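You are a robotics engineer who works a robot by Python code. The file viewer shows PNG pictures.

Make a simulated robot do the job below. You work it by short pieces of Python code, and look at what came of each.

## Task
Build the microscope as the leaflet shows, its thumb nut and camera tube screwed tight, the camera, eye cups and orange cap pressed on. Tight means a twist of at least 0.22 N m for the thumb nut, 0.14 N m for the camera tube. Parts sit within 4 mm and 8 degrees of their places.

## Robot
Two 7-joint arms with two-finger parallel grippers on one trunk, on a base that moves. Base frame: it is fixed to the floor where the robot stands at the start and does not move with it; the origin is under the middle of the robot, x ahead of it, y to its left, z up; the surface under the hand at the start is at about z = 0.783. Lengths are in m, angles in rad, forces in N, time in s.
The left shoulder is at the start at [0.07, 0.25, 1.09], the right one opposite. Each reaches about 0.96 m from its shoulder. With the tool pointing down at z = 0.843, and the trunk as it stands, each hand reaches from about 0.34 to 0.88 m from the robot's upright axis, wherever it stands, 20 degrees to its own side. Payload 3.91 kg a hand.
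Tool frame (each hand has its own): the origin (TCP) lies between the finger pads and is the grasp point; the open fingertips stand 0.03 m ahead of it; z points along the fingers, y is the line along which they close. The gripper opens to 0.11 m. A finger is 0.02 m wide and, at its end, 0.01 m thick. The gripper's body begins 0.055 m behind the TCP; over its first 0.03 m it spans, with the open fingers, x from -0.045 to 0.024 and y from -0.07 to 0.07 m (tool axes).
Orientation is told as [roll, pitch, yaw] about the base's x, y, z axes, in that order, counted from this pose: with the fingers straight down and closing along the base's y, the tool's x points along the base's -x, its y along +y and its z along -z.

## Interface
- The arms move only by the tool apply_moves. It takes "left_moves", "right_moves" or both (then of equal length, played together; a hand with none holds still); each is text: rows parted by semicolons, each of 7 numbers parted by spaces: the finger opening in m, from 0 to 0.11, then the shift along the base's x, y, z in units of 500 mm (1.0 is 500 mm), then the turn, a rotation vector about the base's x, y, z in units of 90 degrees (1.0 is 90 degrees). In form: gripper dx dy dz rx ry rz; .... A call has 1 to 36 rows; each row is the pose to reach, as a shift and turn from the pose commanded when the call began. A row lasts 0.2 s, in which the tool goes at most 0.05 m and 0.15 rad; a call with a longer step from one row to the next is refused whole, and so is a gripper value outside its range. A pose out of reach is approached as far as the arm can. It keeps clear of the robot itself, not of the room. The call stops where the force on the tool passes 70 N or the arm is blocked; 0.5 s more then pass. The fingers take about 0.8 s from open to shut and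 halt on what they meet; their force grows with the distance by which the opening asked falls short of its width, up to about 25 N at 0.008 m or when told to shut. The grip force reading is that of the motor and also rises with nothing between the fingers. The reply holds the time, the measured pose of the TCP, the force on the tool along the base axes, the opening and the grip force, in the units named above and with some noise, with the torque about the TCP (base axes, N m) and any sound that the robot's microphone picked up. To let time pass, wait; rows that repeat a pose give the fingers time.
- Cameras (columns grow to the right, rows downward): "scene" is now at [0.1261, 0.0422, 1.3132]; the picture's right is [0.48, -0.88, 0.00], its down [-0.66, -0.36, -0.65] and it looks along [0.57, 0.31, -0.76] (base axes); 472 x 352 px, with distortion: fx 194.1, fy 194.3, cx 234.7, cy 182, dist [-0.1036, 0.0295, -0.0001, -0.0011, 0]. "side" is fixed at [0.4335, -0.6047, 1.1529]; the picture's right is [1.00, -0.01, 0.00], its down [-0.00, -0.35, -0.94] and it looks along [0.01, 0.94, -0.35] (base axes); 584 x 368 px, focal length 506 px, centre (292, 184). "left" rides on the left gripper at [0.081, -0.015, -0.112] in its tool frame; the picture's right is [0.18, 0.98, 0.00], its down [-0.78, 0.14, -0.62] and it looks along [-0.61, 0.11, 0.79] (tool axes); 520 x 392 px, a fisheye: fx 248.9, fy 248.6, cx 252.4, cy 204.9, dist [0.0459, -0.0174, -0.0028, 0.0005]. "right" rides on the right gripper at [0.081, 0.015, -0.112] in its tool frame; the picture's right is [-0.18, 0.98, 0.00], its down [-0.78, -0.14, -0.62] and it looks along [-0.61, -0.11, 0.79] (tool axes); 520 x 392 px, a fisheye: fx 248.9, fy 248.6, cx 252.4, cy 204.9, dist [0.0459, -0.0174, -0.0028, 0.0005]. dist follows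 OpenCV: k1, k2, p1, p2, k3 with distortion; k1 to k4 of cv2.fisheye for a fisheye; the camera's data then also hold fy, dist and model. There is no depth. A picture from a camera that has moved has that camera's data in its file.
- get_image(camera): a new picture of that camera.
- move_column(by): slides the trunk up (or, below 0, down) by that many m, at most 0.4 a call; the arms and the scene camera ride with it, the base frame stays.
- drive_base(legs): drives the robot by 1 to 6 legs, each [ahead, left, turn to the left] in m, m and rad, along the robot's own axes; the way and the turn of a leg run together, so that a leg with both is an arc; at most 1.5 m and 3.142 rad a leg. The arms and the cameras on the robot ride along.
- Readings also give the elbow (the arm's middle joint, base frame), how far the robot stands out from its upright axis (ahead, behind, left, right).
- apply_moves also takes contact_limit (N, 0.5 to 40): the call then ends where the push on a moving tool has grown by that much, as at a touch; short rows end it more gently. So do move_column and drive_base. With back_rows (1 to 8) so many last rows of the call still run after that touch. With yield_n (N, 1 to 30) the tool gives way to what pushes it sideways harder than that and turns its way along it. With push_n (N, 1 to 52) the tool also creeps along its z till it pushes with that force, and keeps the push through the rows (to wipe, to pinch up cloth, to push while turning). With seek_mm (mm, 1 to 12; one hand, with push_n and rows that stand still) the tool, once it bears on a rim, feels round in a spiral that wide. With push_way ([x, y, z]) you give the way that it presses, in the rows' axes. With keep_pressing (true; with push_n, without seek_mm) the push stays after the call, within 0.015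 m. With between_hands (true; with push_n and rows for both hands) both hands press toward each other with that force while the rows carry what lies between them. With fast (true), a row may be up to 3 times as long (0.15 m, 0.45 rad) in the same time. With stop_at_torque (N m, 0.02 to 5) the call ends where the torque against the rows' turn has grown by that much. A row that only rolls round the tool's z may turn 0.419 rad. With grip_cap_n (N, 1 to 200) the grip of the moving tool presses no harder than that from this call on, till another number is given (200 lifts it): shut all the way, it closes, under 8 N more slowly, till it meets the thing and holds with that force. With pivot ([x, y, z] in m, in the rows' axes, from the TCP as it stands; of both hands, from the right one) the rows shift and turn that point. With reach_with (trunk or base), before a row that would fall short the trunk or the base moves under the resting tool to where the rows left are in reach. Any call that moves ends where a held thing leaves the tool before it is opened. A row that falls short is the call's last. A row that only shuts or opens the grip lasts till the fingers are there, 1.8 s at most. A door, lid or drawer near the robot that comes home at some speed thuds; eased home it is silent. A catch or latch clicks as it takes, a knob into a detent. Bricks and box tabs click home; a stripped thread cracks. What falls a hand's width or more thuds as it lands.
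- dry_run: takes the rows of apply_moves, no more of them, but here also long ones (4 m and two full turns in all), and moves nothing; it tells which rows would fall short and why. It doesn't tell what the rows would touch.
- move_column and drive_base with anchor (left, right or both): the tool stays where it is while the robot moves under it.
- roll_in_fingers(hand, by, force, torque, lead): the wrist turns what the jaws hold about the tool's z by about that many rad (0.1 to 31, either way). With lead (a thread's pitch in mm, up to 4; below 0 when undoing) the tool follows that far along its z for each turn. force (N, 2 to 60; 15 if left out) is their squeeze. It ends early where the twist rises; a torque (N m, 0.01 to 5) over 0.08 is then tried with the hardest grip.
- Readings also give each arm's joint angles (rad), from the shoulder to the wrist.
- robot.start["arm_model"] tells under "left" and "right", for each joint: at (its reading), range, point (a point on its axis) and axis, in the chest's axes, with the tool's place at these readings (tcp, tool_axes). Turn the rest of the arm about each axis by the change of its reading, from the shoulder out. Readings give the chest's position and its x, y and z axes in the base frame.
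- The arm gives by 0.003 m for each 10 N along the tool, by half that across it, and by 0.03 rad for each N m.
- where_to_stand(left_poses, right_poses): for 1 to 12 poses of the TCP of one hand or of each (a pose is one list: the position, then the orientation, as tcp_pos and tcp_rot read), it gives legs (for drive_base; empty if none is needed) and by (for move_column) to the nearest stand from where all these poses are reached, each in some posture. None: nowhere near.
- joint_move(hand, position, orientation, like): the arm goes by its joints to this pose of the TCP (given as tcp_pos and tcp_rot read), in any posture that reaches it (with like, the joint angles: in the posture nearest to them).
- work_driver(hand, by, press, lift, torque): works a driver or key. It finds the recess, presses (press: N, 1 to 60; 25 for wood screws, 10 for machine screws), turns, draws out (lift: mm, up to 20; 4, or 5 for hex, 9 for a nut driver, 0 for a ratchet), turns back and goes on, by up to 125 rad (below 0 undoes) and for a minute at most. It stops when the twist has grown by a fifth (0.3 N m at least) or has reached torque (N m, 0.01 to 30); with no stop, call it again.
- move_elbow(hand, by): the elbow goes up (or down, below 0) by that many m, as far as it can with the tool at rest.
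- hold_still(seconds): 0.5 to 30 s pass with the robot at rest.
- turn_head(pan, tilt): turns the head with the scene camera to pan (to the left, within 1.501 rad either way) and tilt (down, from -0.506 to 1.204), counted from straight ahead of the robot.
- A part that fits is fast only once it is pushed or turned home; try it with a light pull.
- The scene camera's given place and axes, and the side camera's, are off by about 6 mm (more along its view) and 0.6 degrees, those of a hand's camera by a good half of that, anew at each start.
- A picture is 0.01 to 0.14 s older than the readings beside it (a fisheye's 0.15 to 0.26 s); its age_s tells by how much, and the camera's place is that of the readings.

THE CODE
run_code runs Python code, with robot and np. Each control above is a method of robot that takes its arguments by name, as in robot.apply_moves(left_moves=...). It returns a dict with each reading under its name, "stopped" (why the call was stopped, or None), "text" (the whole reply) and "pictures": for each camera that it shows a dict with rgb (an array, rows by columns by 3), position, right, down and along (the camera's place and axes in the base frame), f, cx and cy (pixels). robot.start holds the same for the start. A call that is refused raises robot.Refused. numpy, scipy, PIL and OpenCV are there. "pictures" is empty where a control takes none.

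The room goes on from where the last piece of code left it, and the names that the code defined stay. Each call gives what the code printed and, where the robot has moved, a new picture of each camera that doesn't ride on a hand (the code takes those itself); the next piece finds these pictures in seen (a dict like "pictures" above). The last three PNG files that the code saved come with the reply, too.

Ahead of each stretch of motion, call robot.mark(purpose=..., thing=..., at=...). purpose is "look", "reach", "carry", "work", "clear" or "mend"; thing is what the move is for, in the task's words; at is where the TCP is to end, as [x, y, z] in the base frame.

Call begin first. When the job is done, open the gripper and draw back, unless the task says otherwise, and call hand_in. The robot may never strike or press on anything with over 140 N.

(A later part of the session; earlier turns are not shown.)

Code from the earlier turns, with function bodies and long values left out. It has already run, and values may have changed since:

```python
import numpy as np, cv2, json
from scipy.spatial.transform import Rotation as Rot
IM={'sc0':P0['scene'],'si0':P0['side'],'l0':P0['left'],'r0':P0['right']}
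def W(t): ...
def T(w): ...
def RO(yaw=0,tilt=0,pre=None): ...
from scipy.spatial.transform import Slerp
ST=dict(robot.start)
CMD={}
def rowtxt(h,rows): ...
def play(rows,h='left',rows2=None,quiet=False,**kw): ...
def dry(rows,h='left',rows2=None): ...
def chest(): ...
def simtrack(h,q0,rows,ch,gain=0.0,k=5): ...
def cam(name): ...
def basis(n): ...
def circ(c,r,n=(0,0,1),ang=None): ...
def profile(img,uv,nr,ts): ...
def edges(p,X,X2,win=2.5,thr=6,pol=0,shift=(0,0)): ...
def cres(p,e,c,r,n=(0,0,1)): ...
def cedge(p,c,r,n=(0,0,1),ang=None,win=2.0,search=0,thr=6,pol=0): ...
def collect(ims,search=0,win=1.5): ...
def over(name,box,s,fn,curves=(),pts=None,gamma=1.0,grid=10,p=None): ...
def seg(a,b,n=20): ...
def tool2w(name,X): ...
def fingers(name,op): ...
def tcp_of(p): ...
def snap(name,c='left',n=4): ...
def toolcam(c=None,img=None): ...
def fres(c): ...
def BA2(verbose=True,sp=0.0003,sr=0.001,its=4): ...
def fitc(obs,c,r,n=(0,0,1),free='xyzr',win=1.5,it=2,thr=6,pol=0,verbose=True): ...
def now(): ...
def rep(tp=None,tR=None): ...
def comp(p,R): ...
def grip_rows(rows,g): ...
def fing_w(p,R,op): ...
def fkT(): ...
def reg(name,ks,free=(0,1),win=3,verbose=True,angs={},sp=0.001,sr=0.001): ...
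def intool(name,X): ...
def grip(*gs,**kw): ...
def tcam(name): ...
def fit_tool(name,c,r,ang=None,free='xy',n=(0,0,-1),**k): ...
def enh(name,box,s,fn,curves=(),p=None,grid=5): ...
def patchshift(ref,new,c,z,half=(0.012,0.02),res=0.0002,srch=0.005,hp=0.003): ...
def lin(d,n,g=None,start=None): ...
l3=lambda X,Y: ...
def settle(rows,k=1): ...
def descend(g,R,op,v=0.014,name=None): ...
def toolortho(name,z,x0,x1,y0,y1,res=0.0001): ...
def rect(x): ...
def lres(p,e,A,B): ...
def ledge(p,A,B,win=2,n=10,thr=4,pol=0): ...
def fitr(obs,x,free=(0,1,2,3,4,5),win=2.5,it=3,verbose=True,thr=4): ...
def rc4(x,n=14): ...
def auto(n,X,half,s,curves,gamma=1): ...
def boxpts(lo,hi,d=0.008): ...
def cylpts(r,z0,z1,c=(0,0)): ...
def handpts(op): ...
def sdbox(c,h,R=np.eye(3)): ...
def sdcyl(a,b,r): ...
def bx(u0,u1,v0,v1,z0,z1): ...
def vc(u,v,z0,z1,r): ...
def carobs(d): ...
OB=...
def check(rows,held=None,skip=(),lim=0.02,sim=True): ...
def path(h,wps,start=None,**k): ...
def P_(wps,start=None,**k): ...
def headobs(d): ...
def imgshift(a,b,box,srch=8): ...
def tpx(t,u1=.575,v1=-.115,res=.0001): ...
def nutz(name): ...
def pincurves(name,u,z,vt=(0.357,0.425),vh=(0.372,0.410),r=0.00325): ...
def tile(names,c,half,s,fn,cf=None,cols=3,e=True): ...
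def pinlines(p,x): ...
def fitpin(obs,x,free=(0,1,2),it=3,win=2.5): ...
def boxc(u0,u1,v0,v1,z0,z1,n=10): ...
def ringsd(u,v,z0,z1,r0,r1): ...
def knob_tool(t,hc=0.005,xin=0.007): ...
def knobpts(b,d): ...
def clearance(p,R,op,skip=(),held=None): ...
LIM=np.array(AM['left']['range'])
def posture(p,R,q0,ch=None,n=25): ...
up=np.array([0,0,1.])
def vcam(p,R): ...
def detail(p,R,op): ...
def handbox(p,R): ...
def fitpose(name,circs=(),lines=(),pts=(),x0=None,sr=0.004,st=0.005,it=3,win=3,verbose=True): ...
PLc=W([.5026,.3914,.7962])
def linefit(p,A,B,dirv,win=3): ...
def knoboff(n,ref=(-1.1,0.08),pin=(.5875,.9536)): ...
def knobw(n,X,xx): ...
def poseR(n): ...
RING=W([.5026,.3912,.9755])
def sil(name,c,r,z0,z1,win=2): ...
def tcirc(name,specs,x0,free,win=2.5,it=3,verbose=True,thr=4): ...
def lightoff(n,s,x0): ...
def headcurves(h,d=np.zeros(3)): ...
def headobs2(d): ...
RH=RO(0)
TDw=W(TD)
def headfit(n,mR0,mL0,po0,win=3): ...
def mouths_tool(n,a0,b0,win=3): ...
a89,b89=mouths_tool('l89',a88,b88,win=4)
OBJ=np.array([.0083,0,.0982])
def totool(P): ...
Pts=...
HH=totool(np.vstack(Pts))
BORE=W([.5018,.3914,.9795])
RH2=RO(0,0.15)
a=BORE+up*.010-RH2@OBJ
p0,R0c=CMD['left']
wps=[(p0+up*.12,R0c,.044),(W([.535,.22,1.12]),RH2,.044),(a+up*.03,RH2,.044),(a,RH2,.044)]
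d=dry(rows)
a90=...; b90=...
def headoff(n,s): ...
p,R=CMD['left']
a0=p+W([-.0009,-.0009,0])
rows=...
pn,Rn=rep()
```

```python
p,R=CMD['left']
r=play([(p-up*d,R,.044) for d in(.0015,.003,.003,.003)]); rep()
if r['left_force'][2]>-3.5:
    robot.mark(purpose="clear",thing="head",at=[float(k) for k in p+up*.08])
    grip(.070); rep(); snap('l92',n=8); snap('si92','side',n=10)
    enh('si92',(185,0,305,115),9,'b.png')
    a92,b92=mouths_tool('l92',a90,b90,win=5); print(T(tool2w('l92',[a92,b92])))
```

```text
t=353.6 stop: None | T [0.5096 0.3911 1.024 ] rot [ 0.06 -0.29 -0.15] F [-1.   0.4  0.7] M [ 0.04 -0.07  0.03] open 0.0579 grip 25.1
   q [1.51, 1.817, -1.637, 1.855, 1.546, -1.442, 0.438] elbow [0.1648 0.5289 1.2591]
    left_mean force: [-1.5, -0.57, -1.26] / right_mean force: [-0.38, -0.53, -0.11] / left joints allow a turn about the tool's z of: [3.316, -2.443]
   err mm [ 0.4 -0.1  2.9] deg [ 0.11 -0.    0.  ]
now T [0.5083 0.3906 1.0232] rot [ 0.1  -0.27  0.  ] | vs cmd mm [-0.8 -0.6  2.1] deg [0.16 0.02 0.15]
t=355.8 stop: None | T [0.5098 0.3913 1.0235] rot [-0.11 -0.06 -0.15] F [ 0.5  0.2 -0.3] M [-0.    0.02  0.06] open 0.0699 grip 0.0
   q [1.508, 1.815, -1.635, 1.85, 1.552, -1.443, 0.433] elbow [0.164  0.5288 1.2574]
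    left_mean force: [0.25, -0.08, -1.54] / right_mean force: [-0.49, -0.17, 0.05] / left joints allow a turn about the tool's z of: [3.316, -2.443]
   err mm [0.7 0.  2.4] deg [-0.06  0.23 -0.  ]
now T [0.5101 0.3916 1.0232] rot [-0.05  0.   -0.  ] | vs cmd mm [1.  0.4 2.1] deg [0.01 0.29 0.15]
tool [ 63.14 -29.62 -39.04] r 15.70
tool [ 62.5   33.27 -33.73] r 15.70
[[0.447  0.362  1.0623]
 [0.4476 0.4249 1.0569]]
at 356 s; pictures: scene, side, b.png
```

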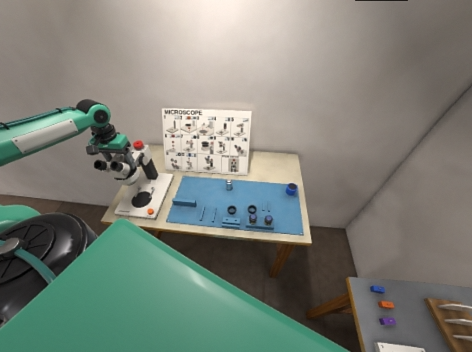

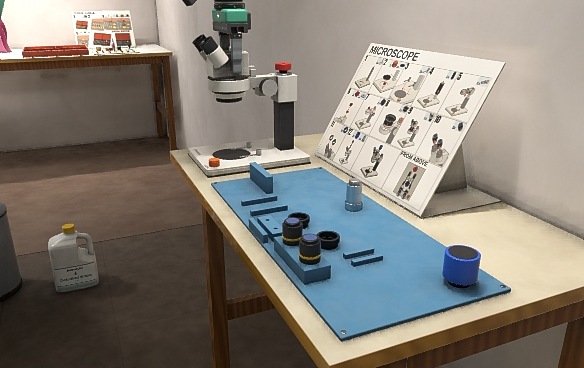

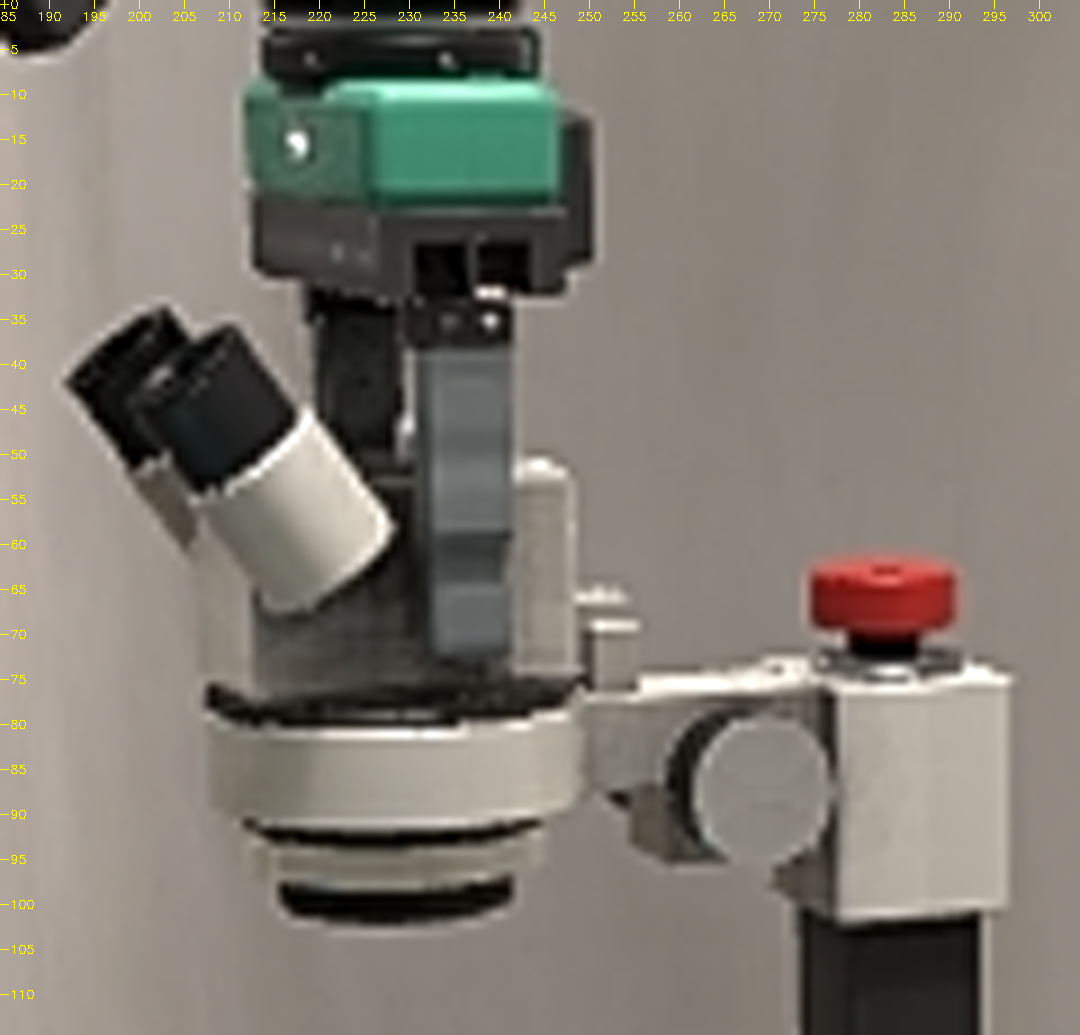

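```python
p=cam('si92')
print('box bottom (side, seated)',linefit(p,W([.47,.3625,.981]),W([.495,.3625,.981]),up,2),linefit(p,W([.525,.3625,.981]),W([.54,.3625,.981]),up,2))
p=cam('si90'); z90=IM['l90']['tcp'][0][2]
print('box bottom (hover)',linefit(p,W([.48,.3625,1.044]),W([.52,.3625,1.044]),up,2),'TCP',z90, 'TCP now',IM['l92']['tcp'][0][2])
p=cam('si86'); print('box bottom on mat',linefit(p,W([.585,.066,.842]),W([.63,.066,.842]),up,2))
cs=[circ(BORE,.0455),circ(BORE,.0308)]+boxc(.462,.542,.3625,.4205,.9795,1.033,14)
enh('si92',(200,60,262,105),20,'a.png',cs,grid=5)
over('l92',(90,0,430,260),3,'b.png',[circ(BORE,.0455),seg(W([.462,.37,.9795]),W([.462,.412,.9795]))],gamma=.8);
```

```text
box bottom (side, seated) (np.float64(1.53), 14) (np.float64(2.84), 14)
box bottom (hover) (np.float64(0.61), 14) TCP 1.0869230388956033 TCP now 1.023187854911506
box bottom on mat (np.float64(-1.39), 14)
at 356 s; pictures: a.png, b.png
```

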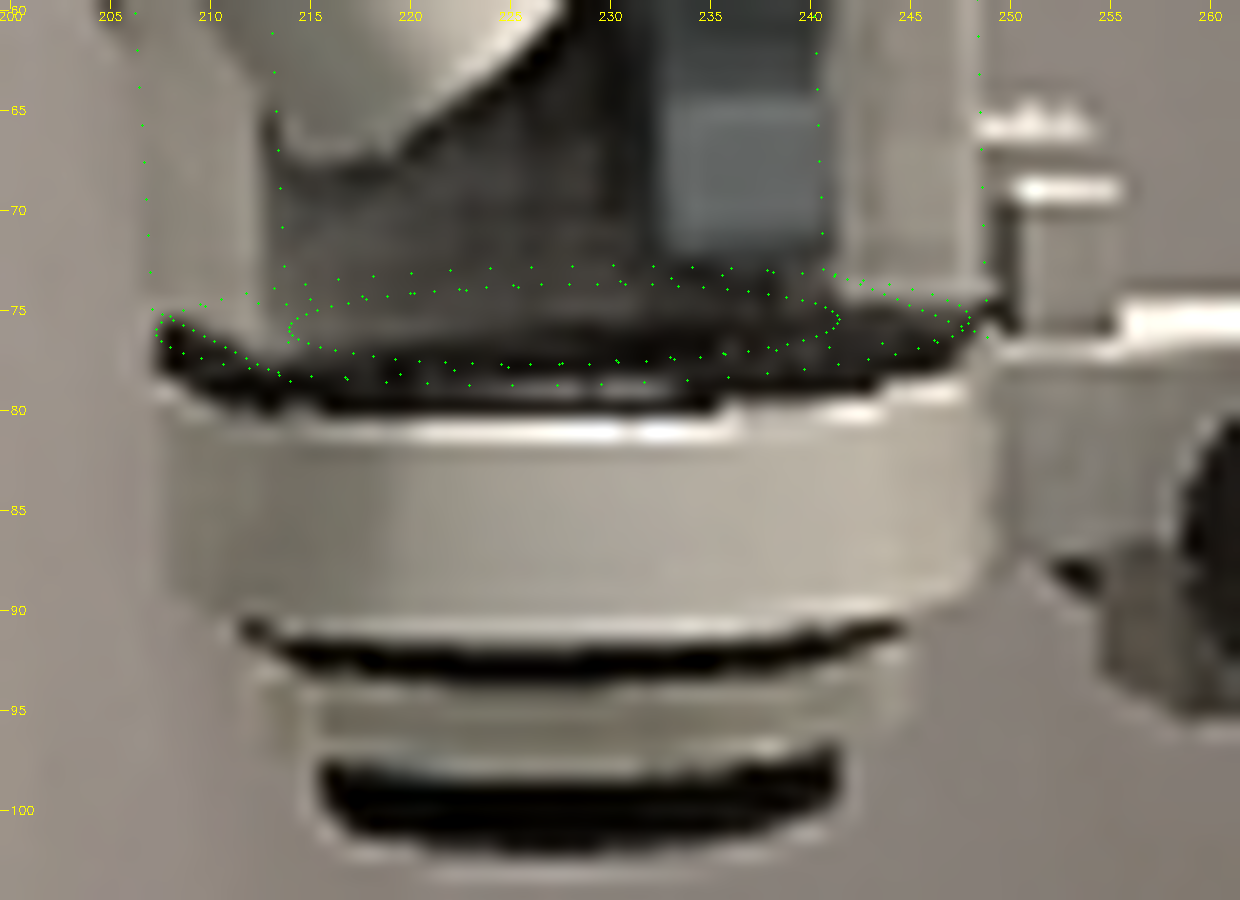

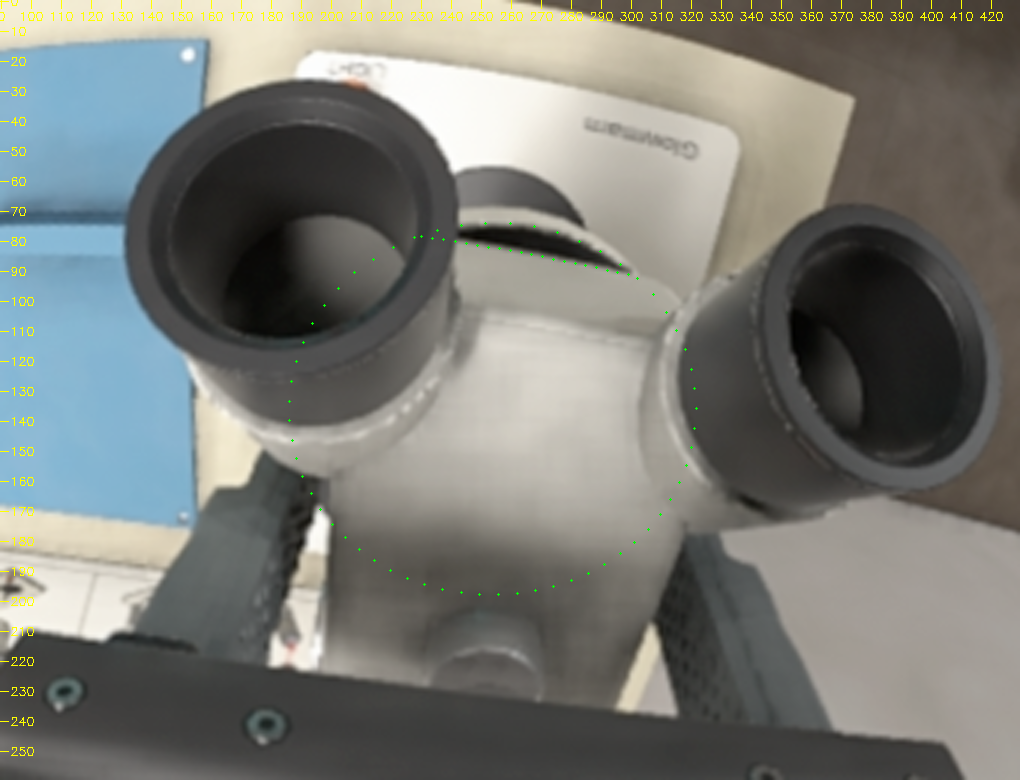

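```python
MR,_=fitc([('l92',np.arange(80,281,5))],W([.447,.362,1.0623]),.0157,TDw,free='xyz',win=2)
ML,_=fitc([('l92',np.arange(80,281,5))],W([.4478,.423,1.0623]),.0157,TDw,free='xyz',win=2.5)
for m in(MR,ML): fitc([('l92',np.arange(130,231,5))],m-TDw*.024,.012,TDw,free='xy',win=3); print('  vs',T(m-TDw*.024))
dH=np.array([.5018-.611,.3916-.093,.1395]); OB['head']=headobs2(dH)
EP={'L':np.array([.4429,-.1036]),'R':np.array([.4428,-.1633])}
def epcurves(k):
    c=lambda z:W([*EP[k],z]); return [circ(c(.8403),.010),circ(c(.840),.0128),circ(c(.832),.015),circ(c(.804),.015)]
tile(['l64','l66','l5','l6','l55','l56'],W([.443,-.135,.825]),60,4,'a.png',lambda n:epcurves('L')+epcurves('R'),e=False)
enh('si92',(265,195,350,290),11,'b.png',epcurves('L')+epcurves('R'))
for t in(0,-10,-20):
  for m in(MR,ML):
    for s in(.01,.055):
        R=RO(0,35+t); q,e,mg=posture(m+TDw*(s+.03),R,np.array(ST['left_joint angles'])); print(t,s,'margin %.2f'%mg,q.round(2))
```

```text
fit [0.447  0.362  1.0623] r 0.0157 n [41] med 0.11
fit [0.4468 0.4229 1.0622] r 0.0157 n [28] med 0.17
fit [0.4608 0.3619 1.0427] r 0.0120 n [16] med 0.10
  vs [0.4607 0.362  1.0426]
fit [0.4605 0.4226 1.0425] r 0.0120 n [5] med 0.03
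  vs [0.4605 0.4229 1.0425]
0 0.01 margin 0.14 [ 1.59  2.28 -1.61  2.38  1.22 -1.04  0.59]
0 0.055 margin 0.09 [ 1.64  2.35 -1.5   2.43  1.34 -1.16  0.52]
0 0.01 margin 0.22 [ 1.61  2.34 -1.61  2.25  1.34 -1.    0.36]
0 0.055 margin 0.16 [ 1.66  2.41 -1.5   2.29  1.43 -1.13  0.31]
-10 0.01 margin 0.20 [ 1.56  2.2  -1.54  2.32  1.37 -1.21  0.56]
-10 0.055 margin 0.15 [ 1.6   2.26 -1.43  2.36  1.46 -1.32  0.52]
-10 0.01 margin 0.30 [ 1.58  2.26 -1.55  2.19  1.44 -1.18  0.36]
-10 0.055 margin 0.24 [ 1.61  2.32 -1.45  2.23  1.51 -1.3   0.32]
-20 0.01 margin 0.27 [ 1.53  2.11 -1.49  2.24  1.48 -1.37  0.55]
-20 0.055 margin 0.22 [ 1.55  2.17 -1.38  2.29  1.57 -1.47  0.53]
-20 0.01 margin 0.39 [ 1.53  2.18 -1.5   2.12  1.52 -1.35  0.36]
-20 0.055 margin 0.33 [ 1.55  2.24 -1.4   2.17  1.59 -1.45  0.34]
at 356 s; pictures: a.png, b.png
```

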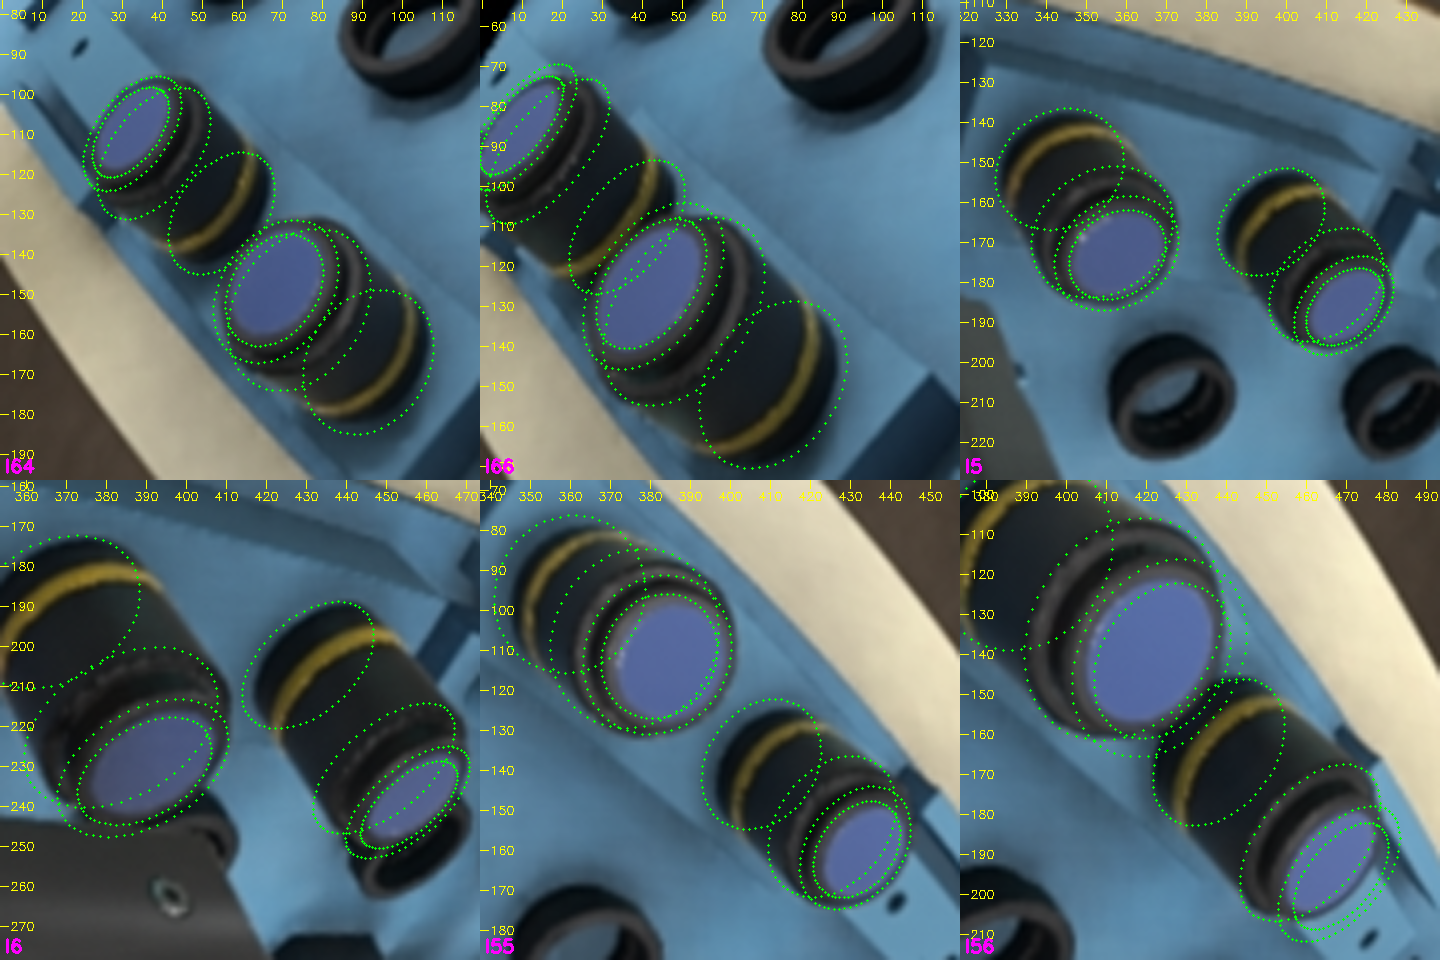

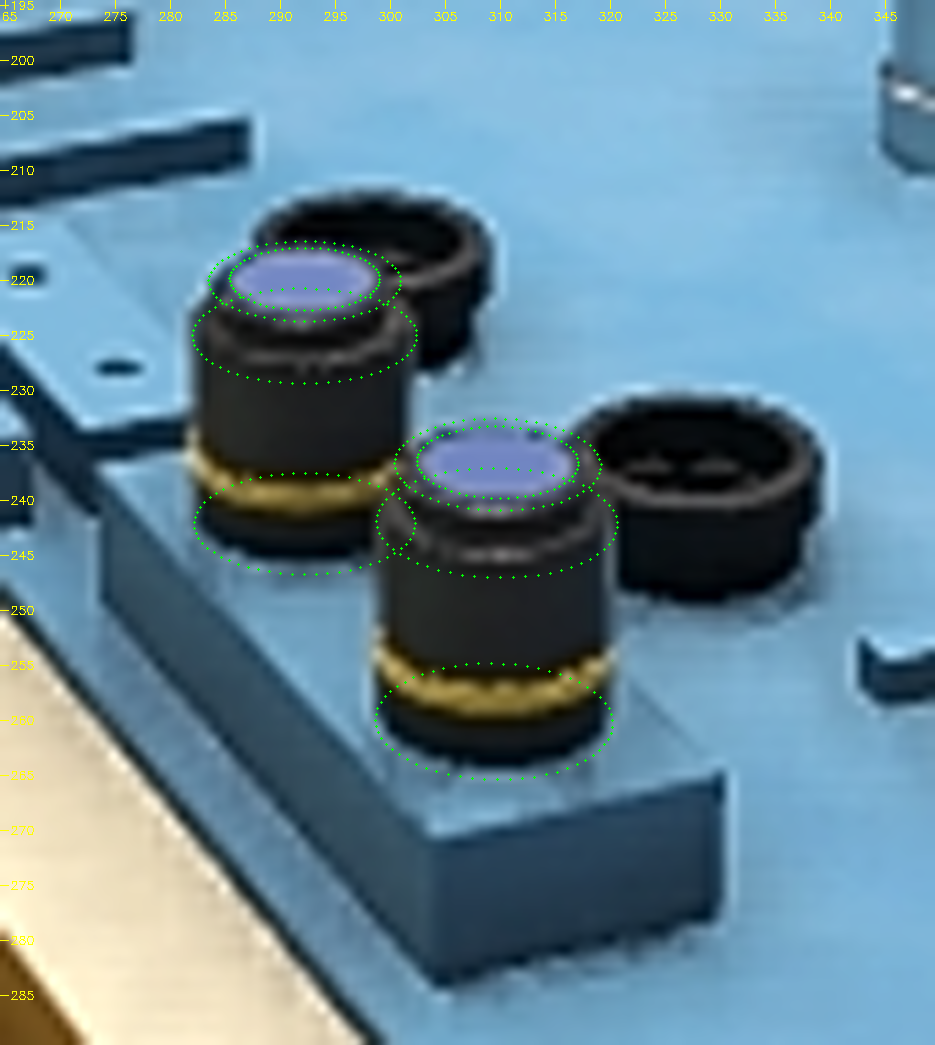

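```python
tE=-10; RgE=RO(0,tE)
def part_tool(t,top,tipz):
    """upright part, axis through the pad's middle 12 mm above the tips; returns top centre and down direction in tool axes"""
    a=np.radians(t); d=np.array([np.sin(a),0,np.cos(a)]); A=np.array([0,0,.0315-.012])
    low=np.array([np.sign(t)*.01,0,.0315]); zA=tipz+(low-A)@d
    return A-d*(top-zA),d
tpE,dE=part_tool(tE,.8403,.810); print(tpE,dE)
gE=W([*EP['L'],.8403])-RgE@tpE
p0,R0c=CMD['left']
wps=[(p0+up*.085,R0c,.070),(W([.50,.22,1.10]),RO(0,-3),.05),(gE+up*.13+W([0,.02,0]),RgE,.042),(gE+up*.045,RgE,.042)]
rows=settle(P_(wps,blend=[.025,.12,.07],slow0=(.008,.012)))
Q=check(rows+P_([(gE,RgE,.042)],start=rows[-1]),lim=.02); d=dry(rows)
```

```text
[0.0029 0.     0.003 ] [-0.1736  0.      0.9848]
26 rows; near: {'fing-carrier': (17.4, 0), 'fing-light': (13.4, 0), 'fing-head': (4.6, 0), 'fing-epL': (6.0, 24), 'fing-epR': (6.7, 24), 'fing-eph': (7.5, 25)}
  q end [ 1.21  0.71 -1.71  1.78  1.4  -1.28  1.49] min margin [1.4  0.75 0.86 0.41 1.22 0.33 1.48]
21 rows: every row is in reach
at 356 s; pictures: scene, side
```

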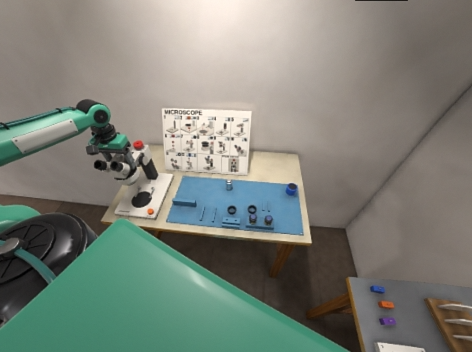

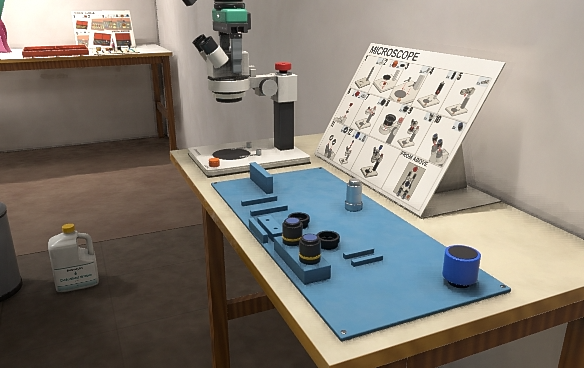

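```python
robot.mark(purpose="reach",thing="eyepiece",at=[float(k) for k in gE])
play(rows); rep(); snap('l93',n=6)
cE,rE=fitc([('l93',None)],W([*EP['L'],.8403]),.0101,free='xyr',win=3)
cE2,_=fitc([('l93',None)],W([*EP['R'],.8403]),.0101,free='xyr',win=3)
CU={'L':np.array([.491,-.016]),'R':np.array([.504,-.10])}
over('l93',(130,40,390,260),4,'a.png',[circ(cE,rE),circ(cE2,rE),circ(cE-up*.0345,.0142)]+[circ(W([*CU[k],.80]),.018) for k in 'LR']+fingers('l93',ST['left_opening']),gamma=.7)
snap('si93','side',n=10); enh('si93',(185,20,305,115),9,'b.png');
```

```text
t=361.0 stop: None | T [ 0.4478 -0.1036  0.8871] rot [ 0.11 10.14  0.19] F [ 0.4 -0.1  0. ] M [ 0.   -0.02  0.01] open 0.0419 grip 0.1
   q [1.272, 0.74, -1.674, 1.857, 1.443, -1.353, 1.527] elbow [0.4558 0.2548 1.1634]
    left joints allow a turn about the tool's z of: [4.538, -1.396]
   err mm [ 1.5 -0.  -0.7] deg [0.11 0.14 0.17]
now T [ 0.4457 -0.1042  0.8864] rot [ 0.19 10.09  0.22] | vs cmd mm [-0.5 -0.6 -1.4] deg [0.19 0.09 0.18]
fit [ 0.4416 -0.103   0.8403] r 0.0094 n [42] med 0.14
fit [ 0.443  -0.1629  0.8403] r 0.0108 n [40] med 0.32
at 361 s; pictures: scene, side, a.png, b.png
```

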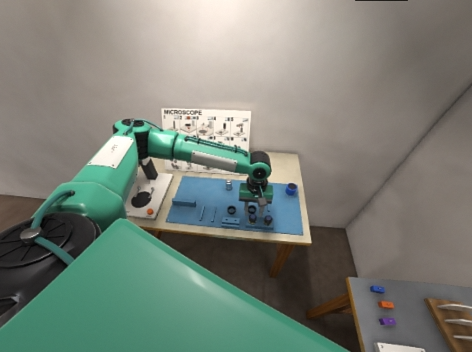

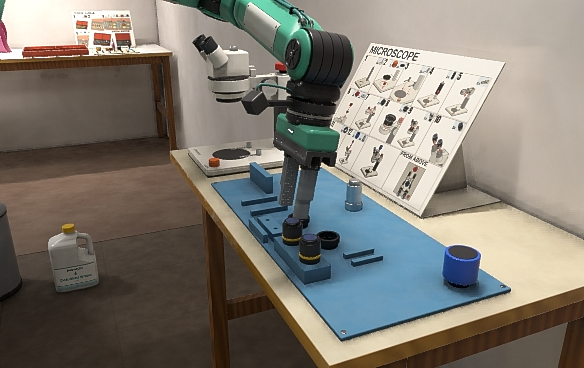

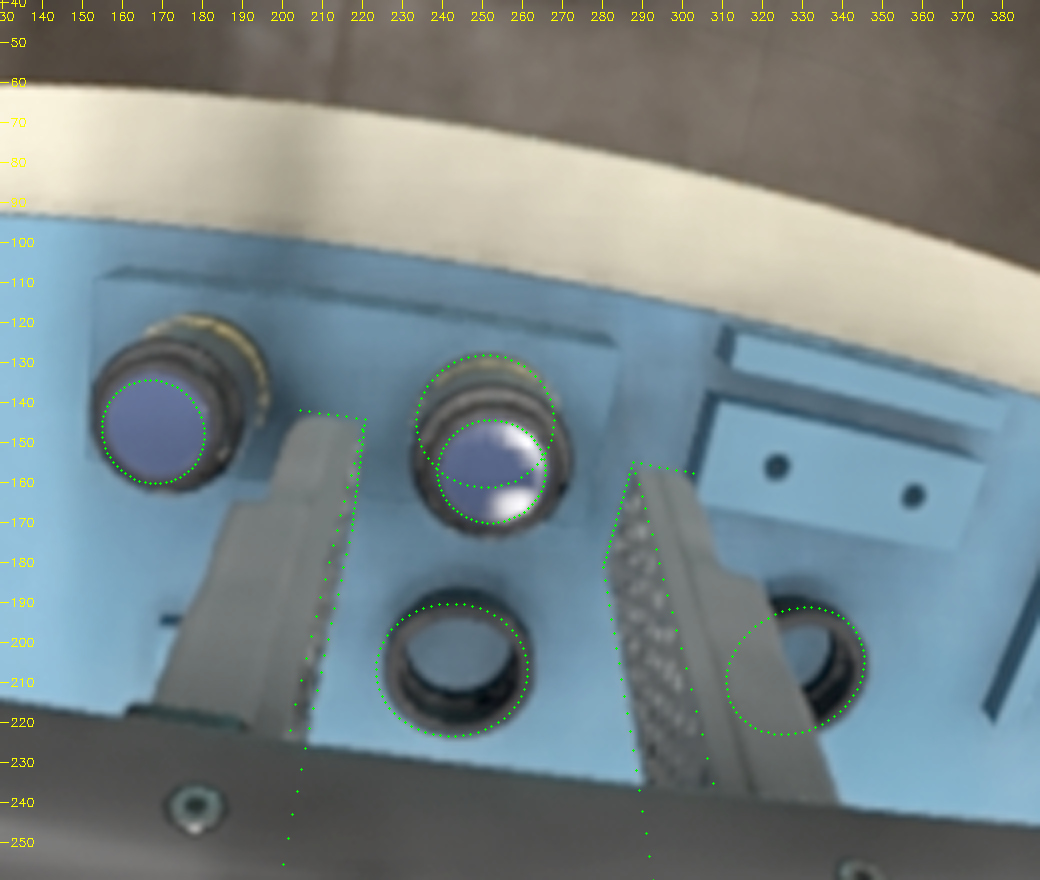

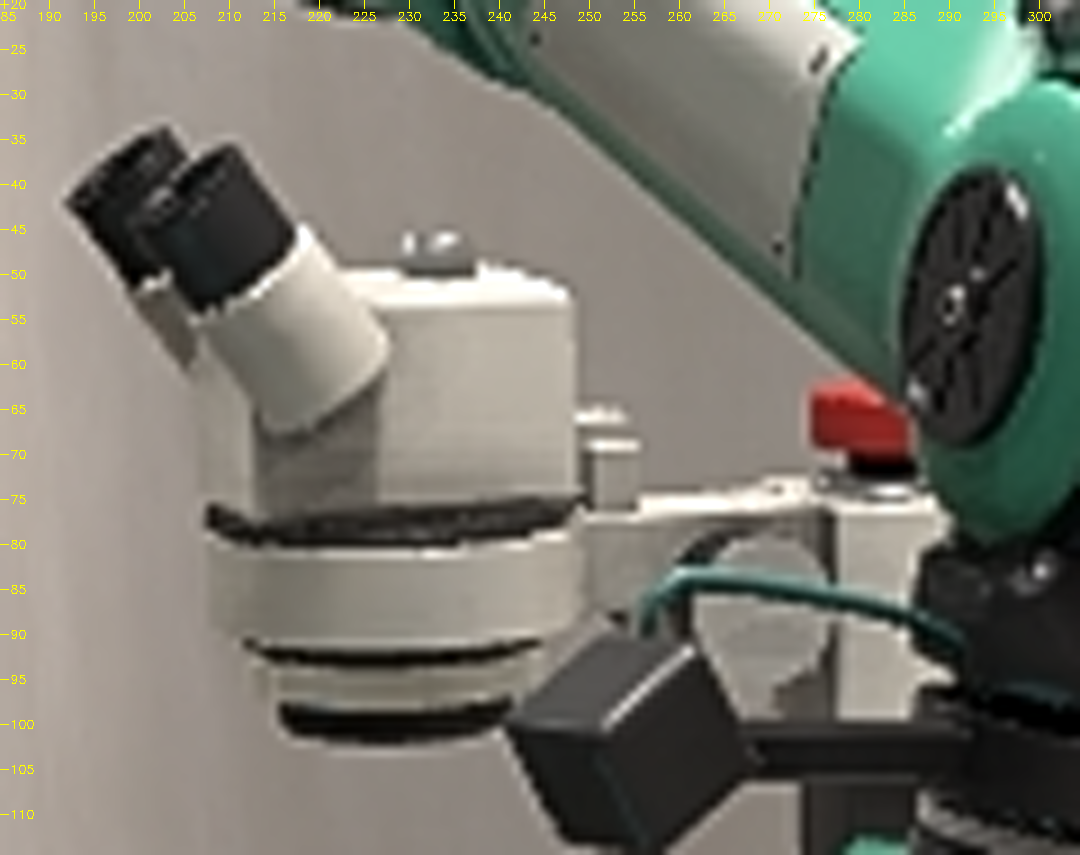

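```python
pn,_=IM['l93']['tcp']; g=cE+W([.0003,0,0])-RgE@tpE
descend(g+0.6*(CMD['left'][0]-pn),RgE,.040,v=.016,name='l94')
nE=-dE
c,_=fitc([('l94',None)],cE,.0096,free='xy',win=3); print(intool('l94',c)*1000,'want',tpE*1000)
over('l94',(170,90,350,230),5,'a.png',[circ(c,.0096),circ(c-up*.005,.0142)]+fingers('l94',ST['left_opening']),gamma=.7);
```

```text
t=362.5 stop: None | T [ 0.446  -0.1039  0.8417] rot [ 0.23 10.26  0.19] F [ 0.5  0.6 -0.8] M [ 0.   -0.02 -0.02] open 0.0407 grip 0.0
   q [1.203, 0.716, -1.695, 1.794, 1.389, -1.299, 1.501] elbow [0.4508 0.2507 1.1394]
    left joints allow a turn about the tool's z of: [4.363, -1.571]
   err mm [ 0.4 -1.2 -1.9] deg [0.23 0.26 0.15]
now T [ 0.4459 -0.1039  0.8424] rot [ 0.34 10.26  0.25] | vs cmd mm [ 0.3 -1.3 -1.2] deg [0.34 0.26 0.19]
fit [ 0.4417 -0.104   0.8403] r 0.0096 n [44] med 0.48
[ 3.7433 -0.069   2.7633] want [2.9079 0.     3.0086]
at 363 s; pictures: scene, side, a.png
```

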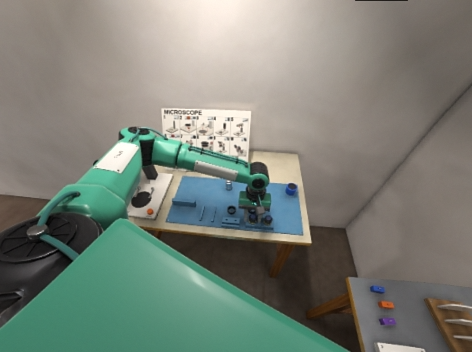

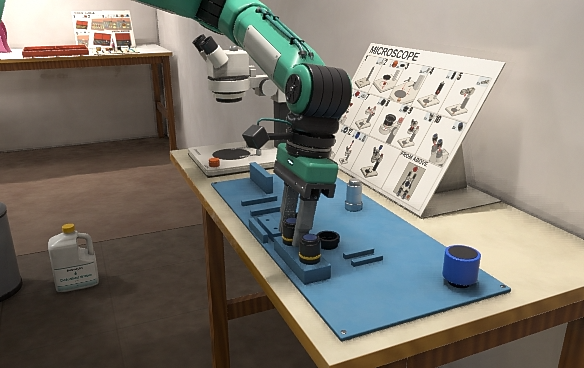

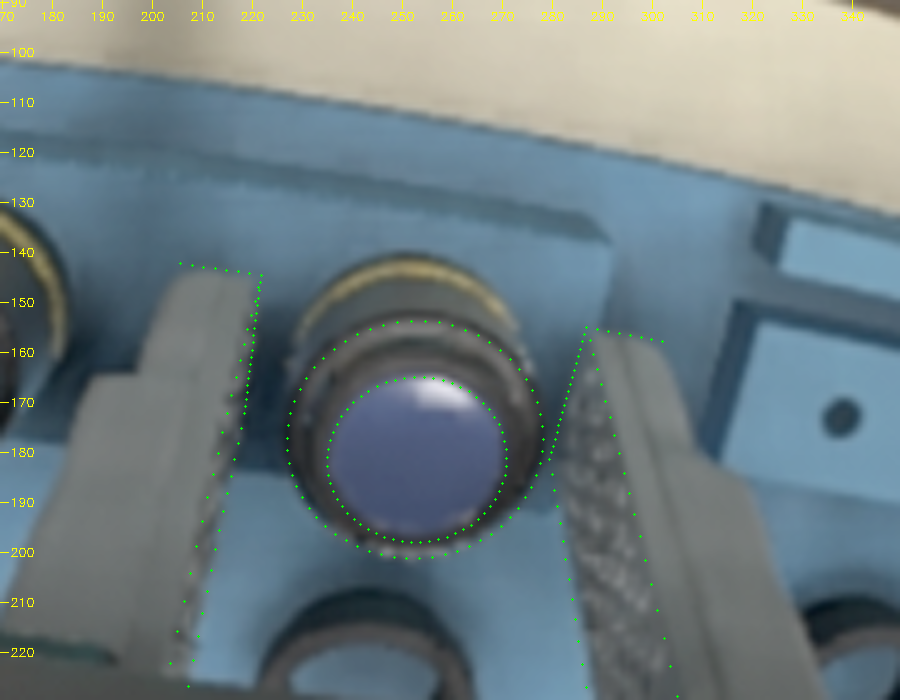

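```python
grip(.033,.021); snap('l95',n=8); rep()
specE=[(0,.0097,np.arange(0,360,8)),(.0055,.0142,np.r_[np.arange(130,231,6),np.arange(-40,41,6)]),(.0345,.0142,np.arange(140,221,6))]
xE=tcirc('l95',specE,[.0037,0,.0028,np.radians(-10),0],[0,1],win=2)
def epw(x,s): 
    n=np.array([np.sin(x[3]),np.sin(x[4]),0]); n[2]=np.sqrt(1-n@n); return x[:3]+n*s,n
def revpts(x,prof):
    n=epw(x,0)[1]; return np.vstack([circ(epw(x,s)[0],r,n,np.arange(0,360,20)) for s,r in prof])
HE=revpts(xE,[(0,.012),(.005,.0145),(.02,.0145),(.0345,.0145),(.045,.0116),(.055,.0116)]); OB.pop('epL',None)
over('l95',(170,90,350,230),5,'a.png',[tool2w('l95',circ(epw(xE,s)[0],r,-epw(xE,0)[1])) for s,r,_ in specE],gamma=.7)
RpE=RO(0,35+tE); tip=epw(xE,.055)[0]
a=ML+TDw*.008-RpE@tip
p0,R0c=CMD['left']
wps=[(p0+up*.07,R0c,.021),(W([.42,.12,1.06]),RO(0,10),.021),(a+TDw*.035+W([0,-.07,0]),RO(0,23),.021),(a+TDw*.03,RpE,.021),(a,RpE,.021)]
rows=settle(P_(wps,blend=[.035,.12,.05,.025],slow0=(.022,.009)))
Q=check(rows,held=HE,lim=.05); d=dry(rows)
```

```text
t=363.5 stop: None | T [ 0.446  -0.1038  0.8421] rot [ 0.34 10.31  0.25] F [-0.2 -0.1 -0.3] M [-0.03  0.01 -0.01] open 0.029 grip 20.3
   q [1.204, 0.716, -1.695, 1.794, 1.391, -1.3, 1.501] elbow [0.4464 0.2489 1.1421]
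    left_mean force: [-0.57, -0.18, 0.09] / right_mean force: [-0.25, 0.17, 0.18] / left joints allow a turn about the tool's z of: [4.363, -1.571]
   err mm [ 0.3 -1.2 -1.5] deg [0.34 0.31 0.19]
now T [ 0.4457 -0.1039  0.8426] rot [ 0.38 10.39  0.22] | vs cmd mm [ 0.1 -1.3 -1. ] deg [0.37 0.39 0.16]
l95 [2.82 0.11 2.8 ] tilt deg [-10.   0.] [(44, 0.45), (31, 0.1), (14, 0.85)]
23 rows; near: {'fing-table': (28.2, 0), 'fing-epR': (14.2, 0), 'fing-eph': (9.7, 0), 'fing-cupR': (39.5, 0), 'held-table': (2.3, 0), 'held-epR': (31.4, 0), 'held-eph': (-8.6, 1), 'held-cupR': (30.4, 0), 'held-head': (10.0, 21), 'fing-head': (36.0, 21)}
  q end [ 1.68  2.29 -1.52  2.21  1.46 -1.31  0.33] min margin [1.28 0.25 0.87 0.03 1.35 0.51 1.45]
23 rows: every row is in reach
at 364 s; pictures: scene, side, a.png
```

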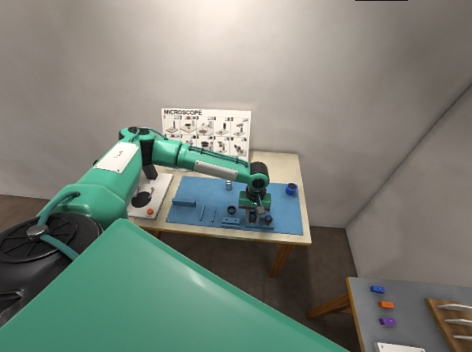

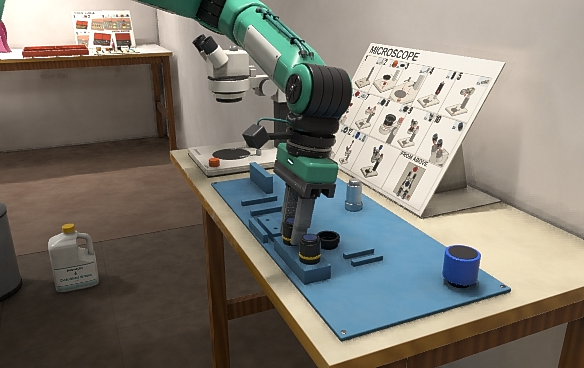

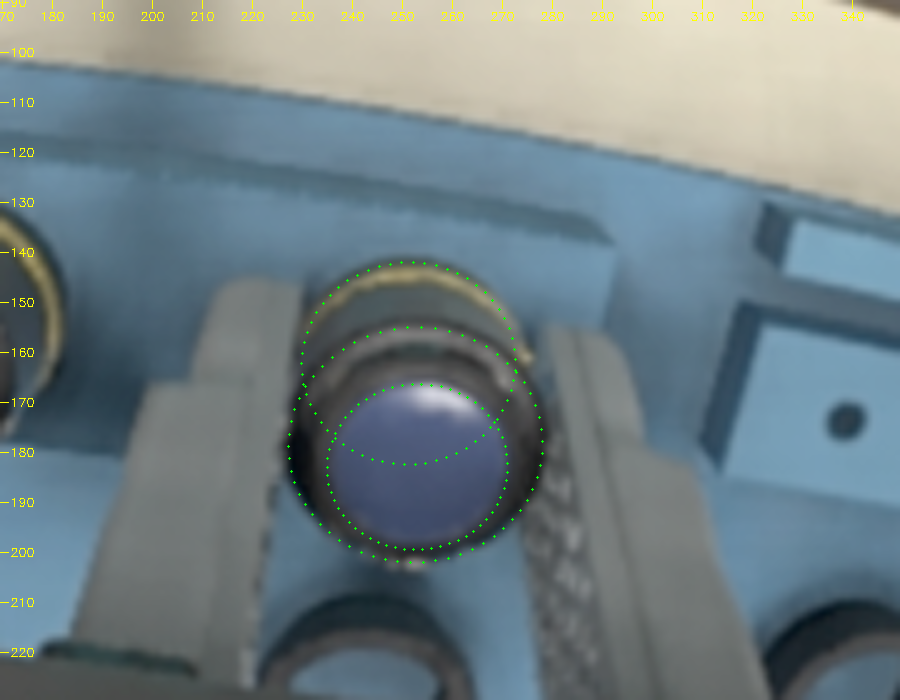

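```python
def front_path(a,Rp,op,lift=.07,left=True):
    p0,R0c=CMD['left']; ta=T(a)
    wps=[(p0+up*lift,R0c,op),(W([.49,.13,1.09]),RO(0,-3),op),(W([.44,ta[1]-.085,ta[2]+.045]),Slerp([0,1],Rot.from_matrix([RO(0,-3),Rp]))(.62).as_matrix(),op),(a+TDw*.028,Rp,op),(a,Rp,op)]
    return settle(P_(wps,blend=[.035,.12,.06,.022],slow0=(.022,.009)))
rows=front_path(a,RpE,.021)
Q=check(rows,held=HE,lim=.05); d=dry(rows)
if 'every row is in reach' in d['text'] and np.minimum(Q-LIM[:,0],LIM[:,1]-Q).min()>0.08:
    robot.mark(purpose="carry",thing="eyepiece",at=[float(k) for k in a-TDw*.028])
    play(rows); rep(); snap('l96',n=8); snap('si96','side',n=10)
    xE=tcirc('l96',specE,xE,[0,1],win=2)
    cs=[circ(ML,.0157,TDw),circ(MR,.0157,TDw)]+[tool2w('l96',circ(epw(xE,s)[0],r,-epw(xE,0)[1])) for s,r in((0,.0097),(.0345,.0142),(.055,.0116))]
    over('l96',(140,70,360,240),5,'a.png',cs,gamma=.7); enh('si96',(150,0,250,80),11,'b.png')
```

```text
23 rows; near: {'fing-table': (28.3, 0), 'fing-epR': (14.2, 0), 'fing-eph': (9.8, 0), 'fing-cupR': (39.5, 0), 'held-table': (2.3, 0), 'held-epR': (31.4, 0), 'held-eph': (-8.8, 1), 'held-cupR': (30.4, 0), 'held-head': (10.0, 21), 'fing-head': (36.0, 21)}
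  q end [ 1.74  2.28 -1.54  2.21  1.44 -1.35  0.33] min margin [1.22 0.27 0.87 0.28 1.23 0.35 1.49]
23 rows: every row is in reach
t=368.6 stop: None | T [0.4125 0.4213 1.1172] rot [  0.23 -24.41  -0.1 ] F [ 0.1 -0.9 -0.7] M [-0.02  0.01 -0.01] open 0.029 grip 20.4
   q [1.761, 2.285, -1.539, 2.222, 1.435, -1.381, 0.333] elbow [-0.0164  0.5193  1.2105]
    left joints allow a turn about the tool's z of: [3.316, -2.618]
   err mm [ 0.5 -1.5 -0.3] deg [ 0.21  0.59 -0.  ]
now T [0.4131 0.4207 1.1161] rot [  0.33 -24.52  -0.14] | vs cmd mm [ 1.1 -2.1 -1.4] deg [ 0.3   0.47 -0.  ]
l96 [2.8  0.26 2.8 ] tilt deg [-10.   0.] [(45, 0.3), (26, -0.7), (14, 0.81)]
at 369 s; pictures: scene, side, a.png, b.png
```

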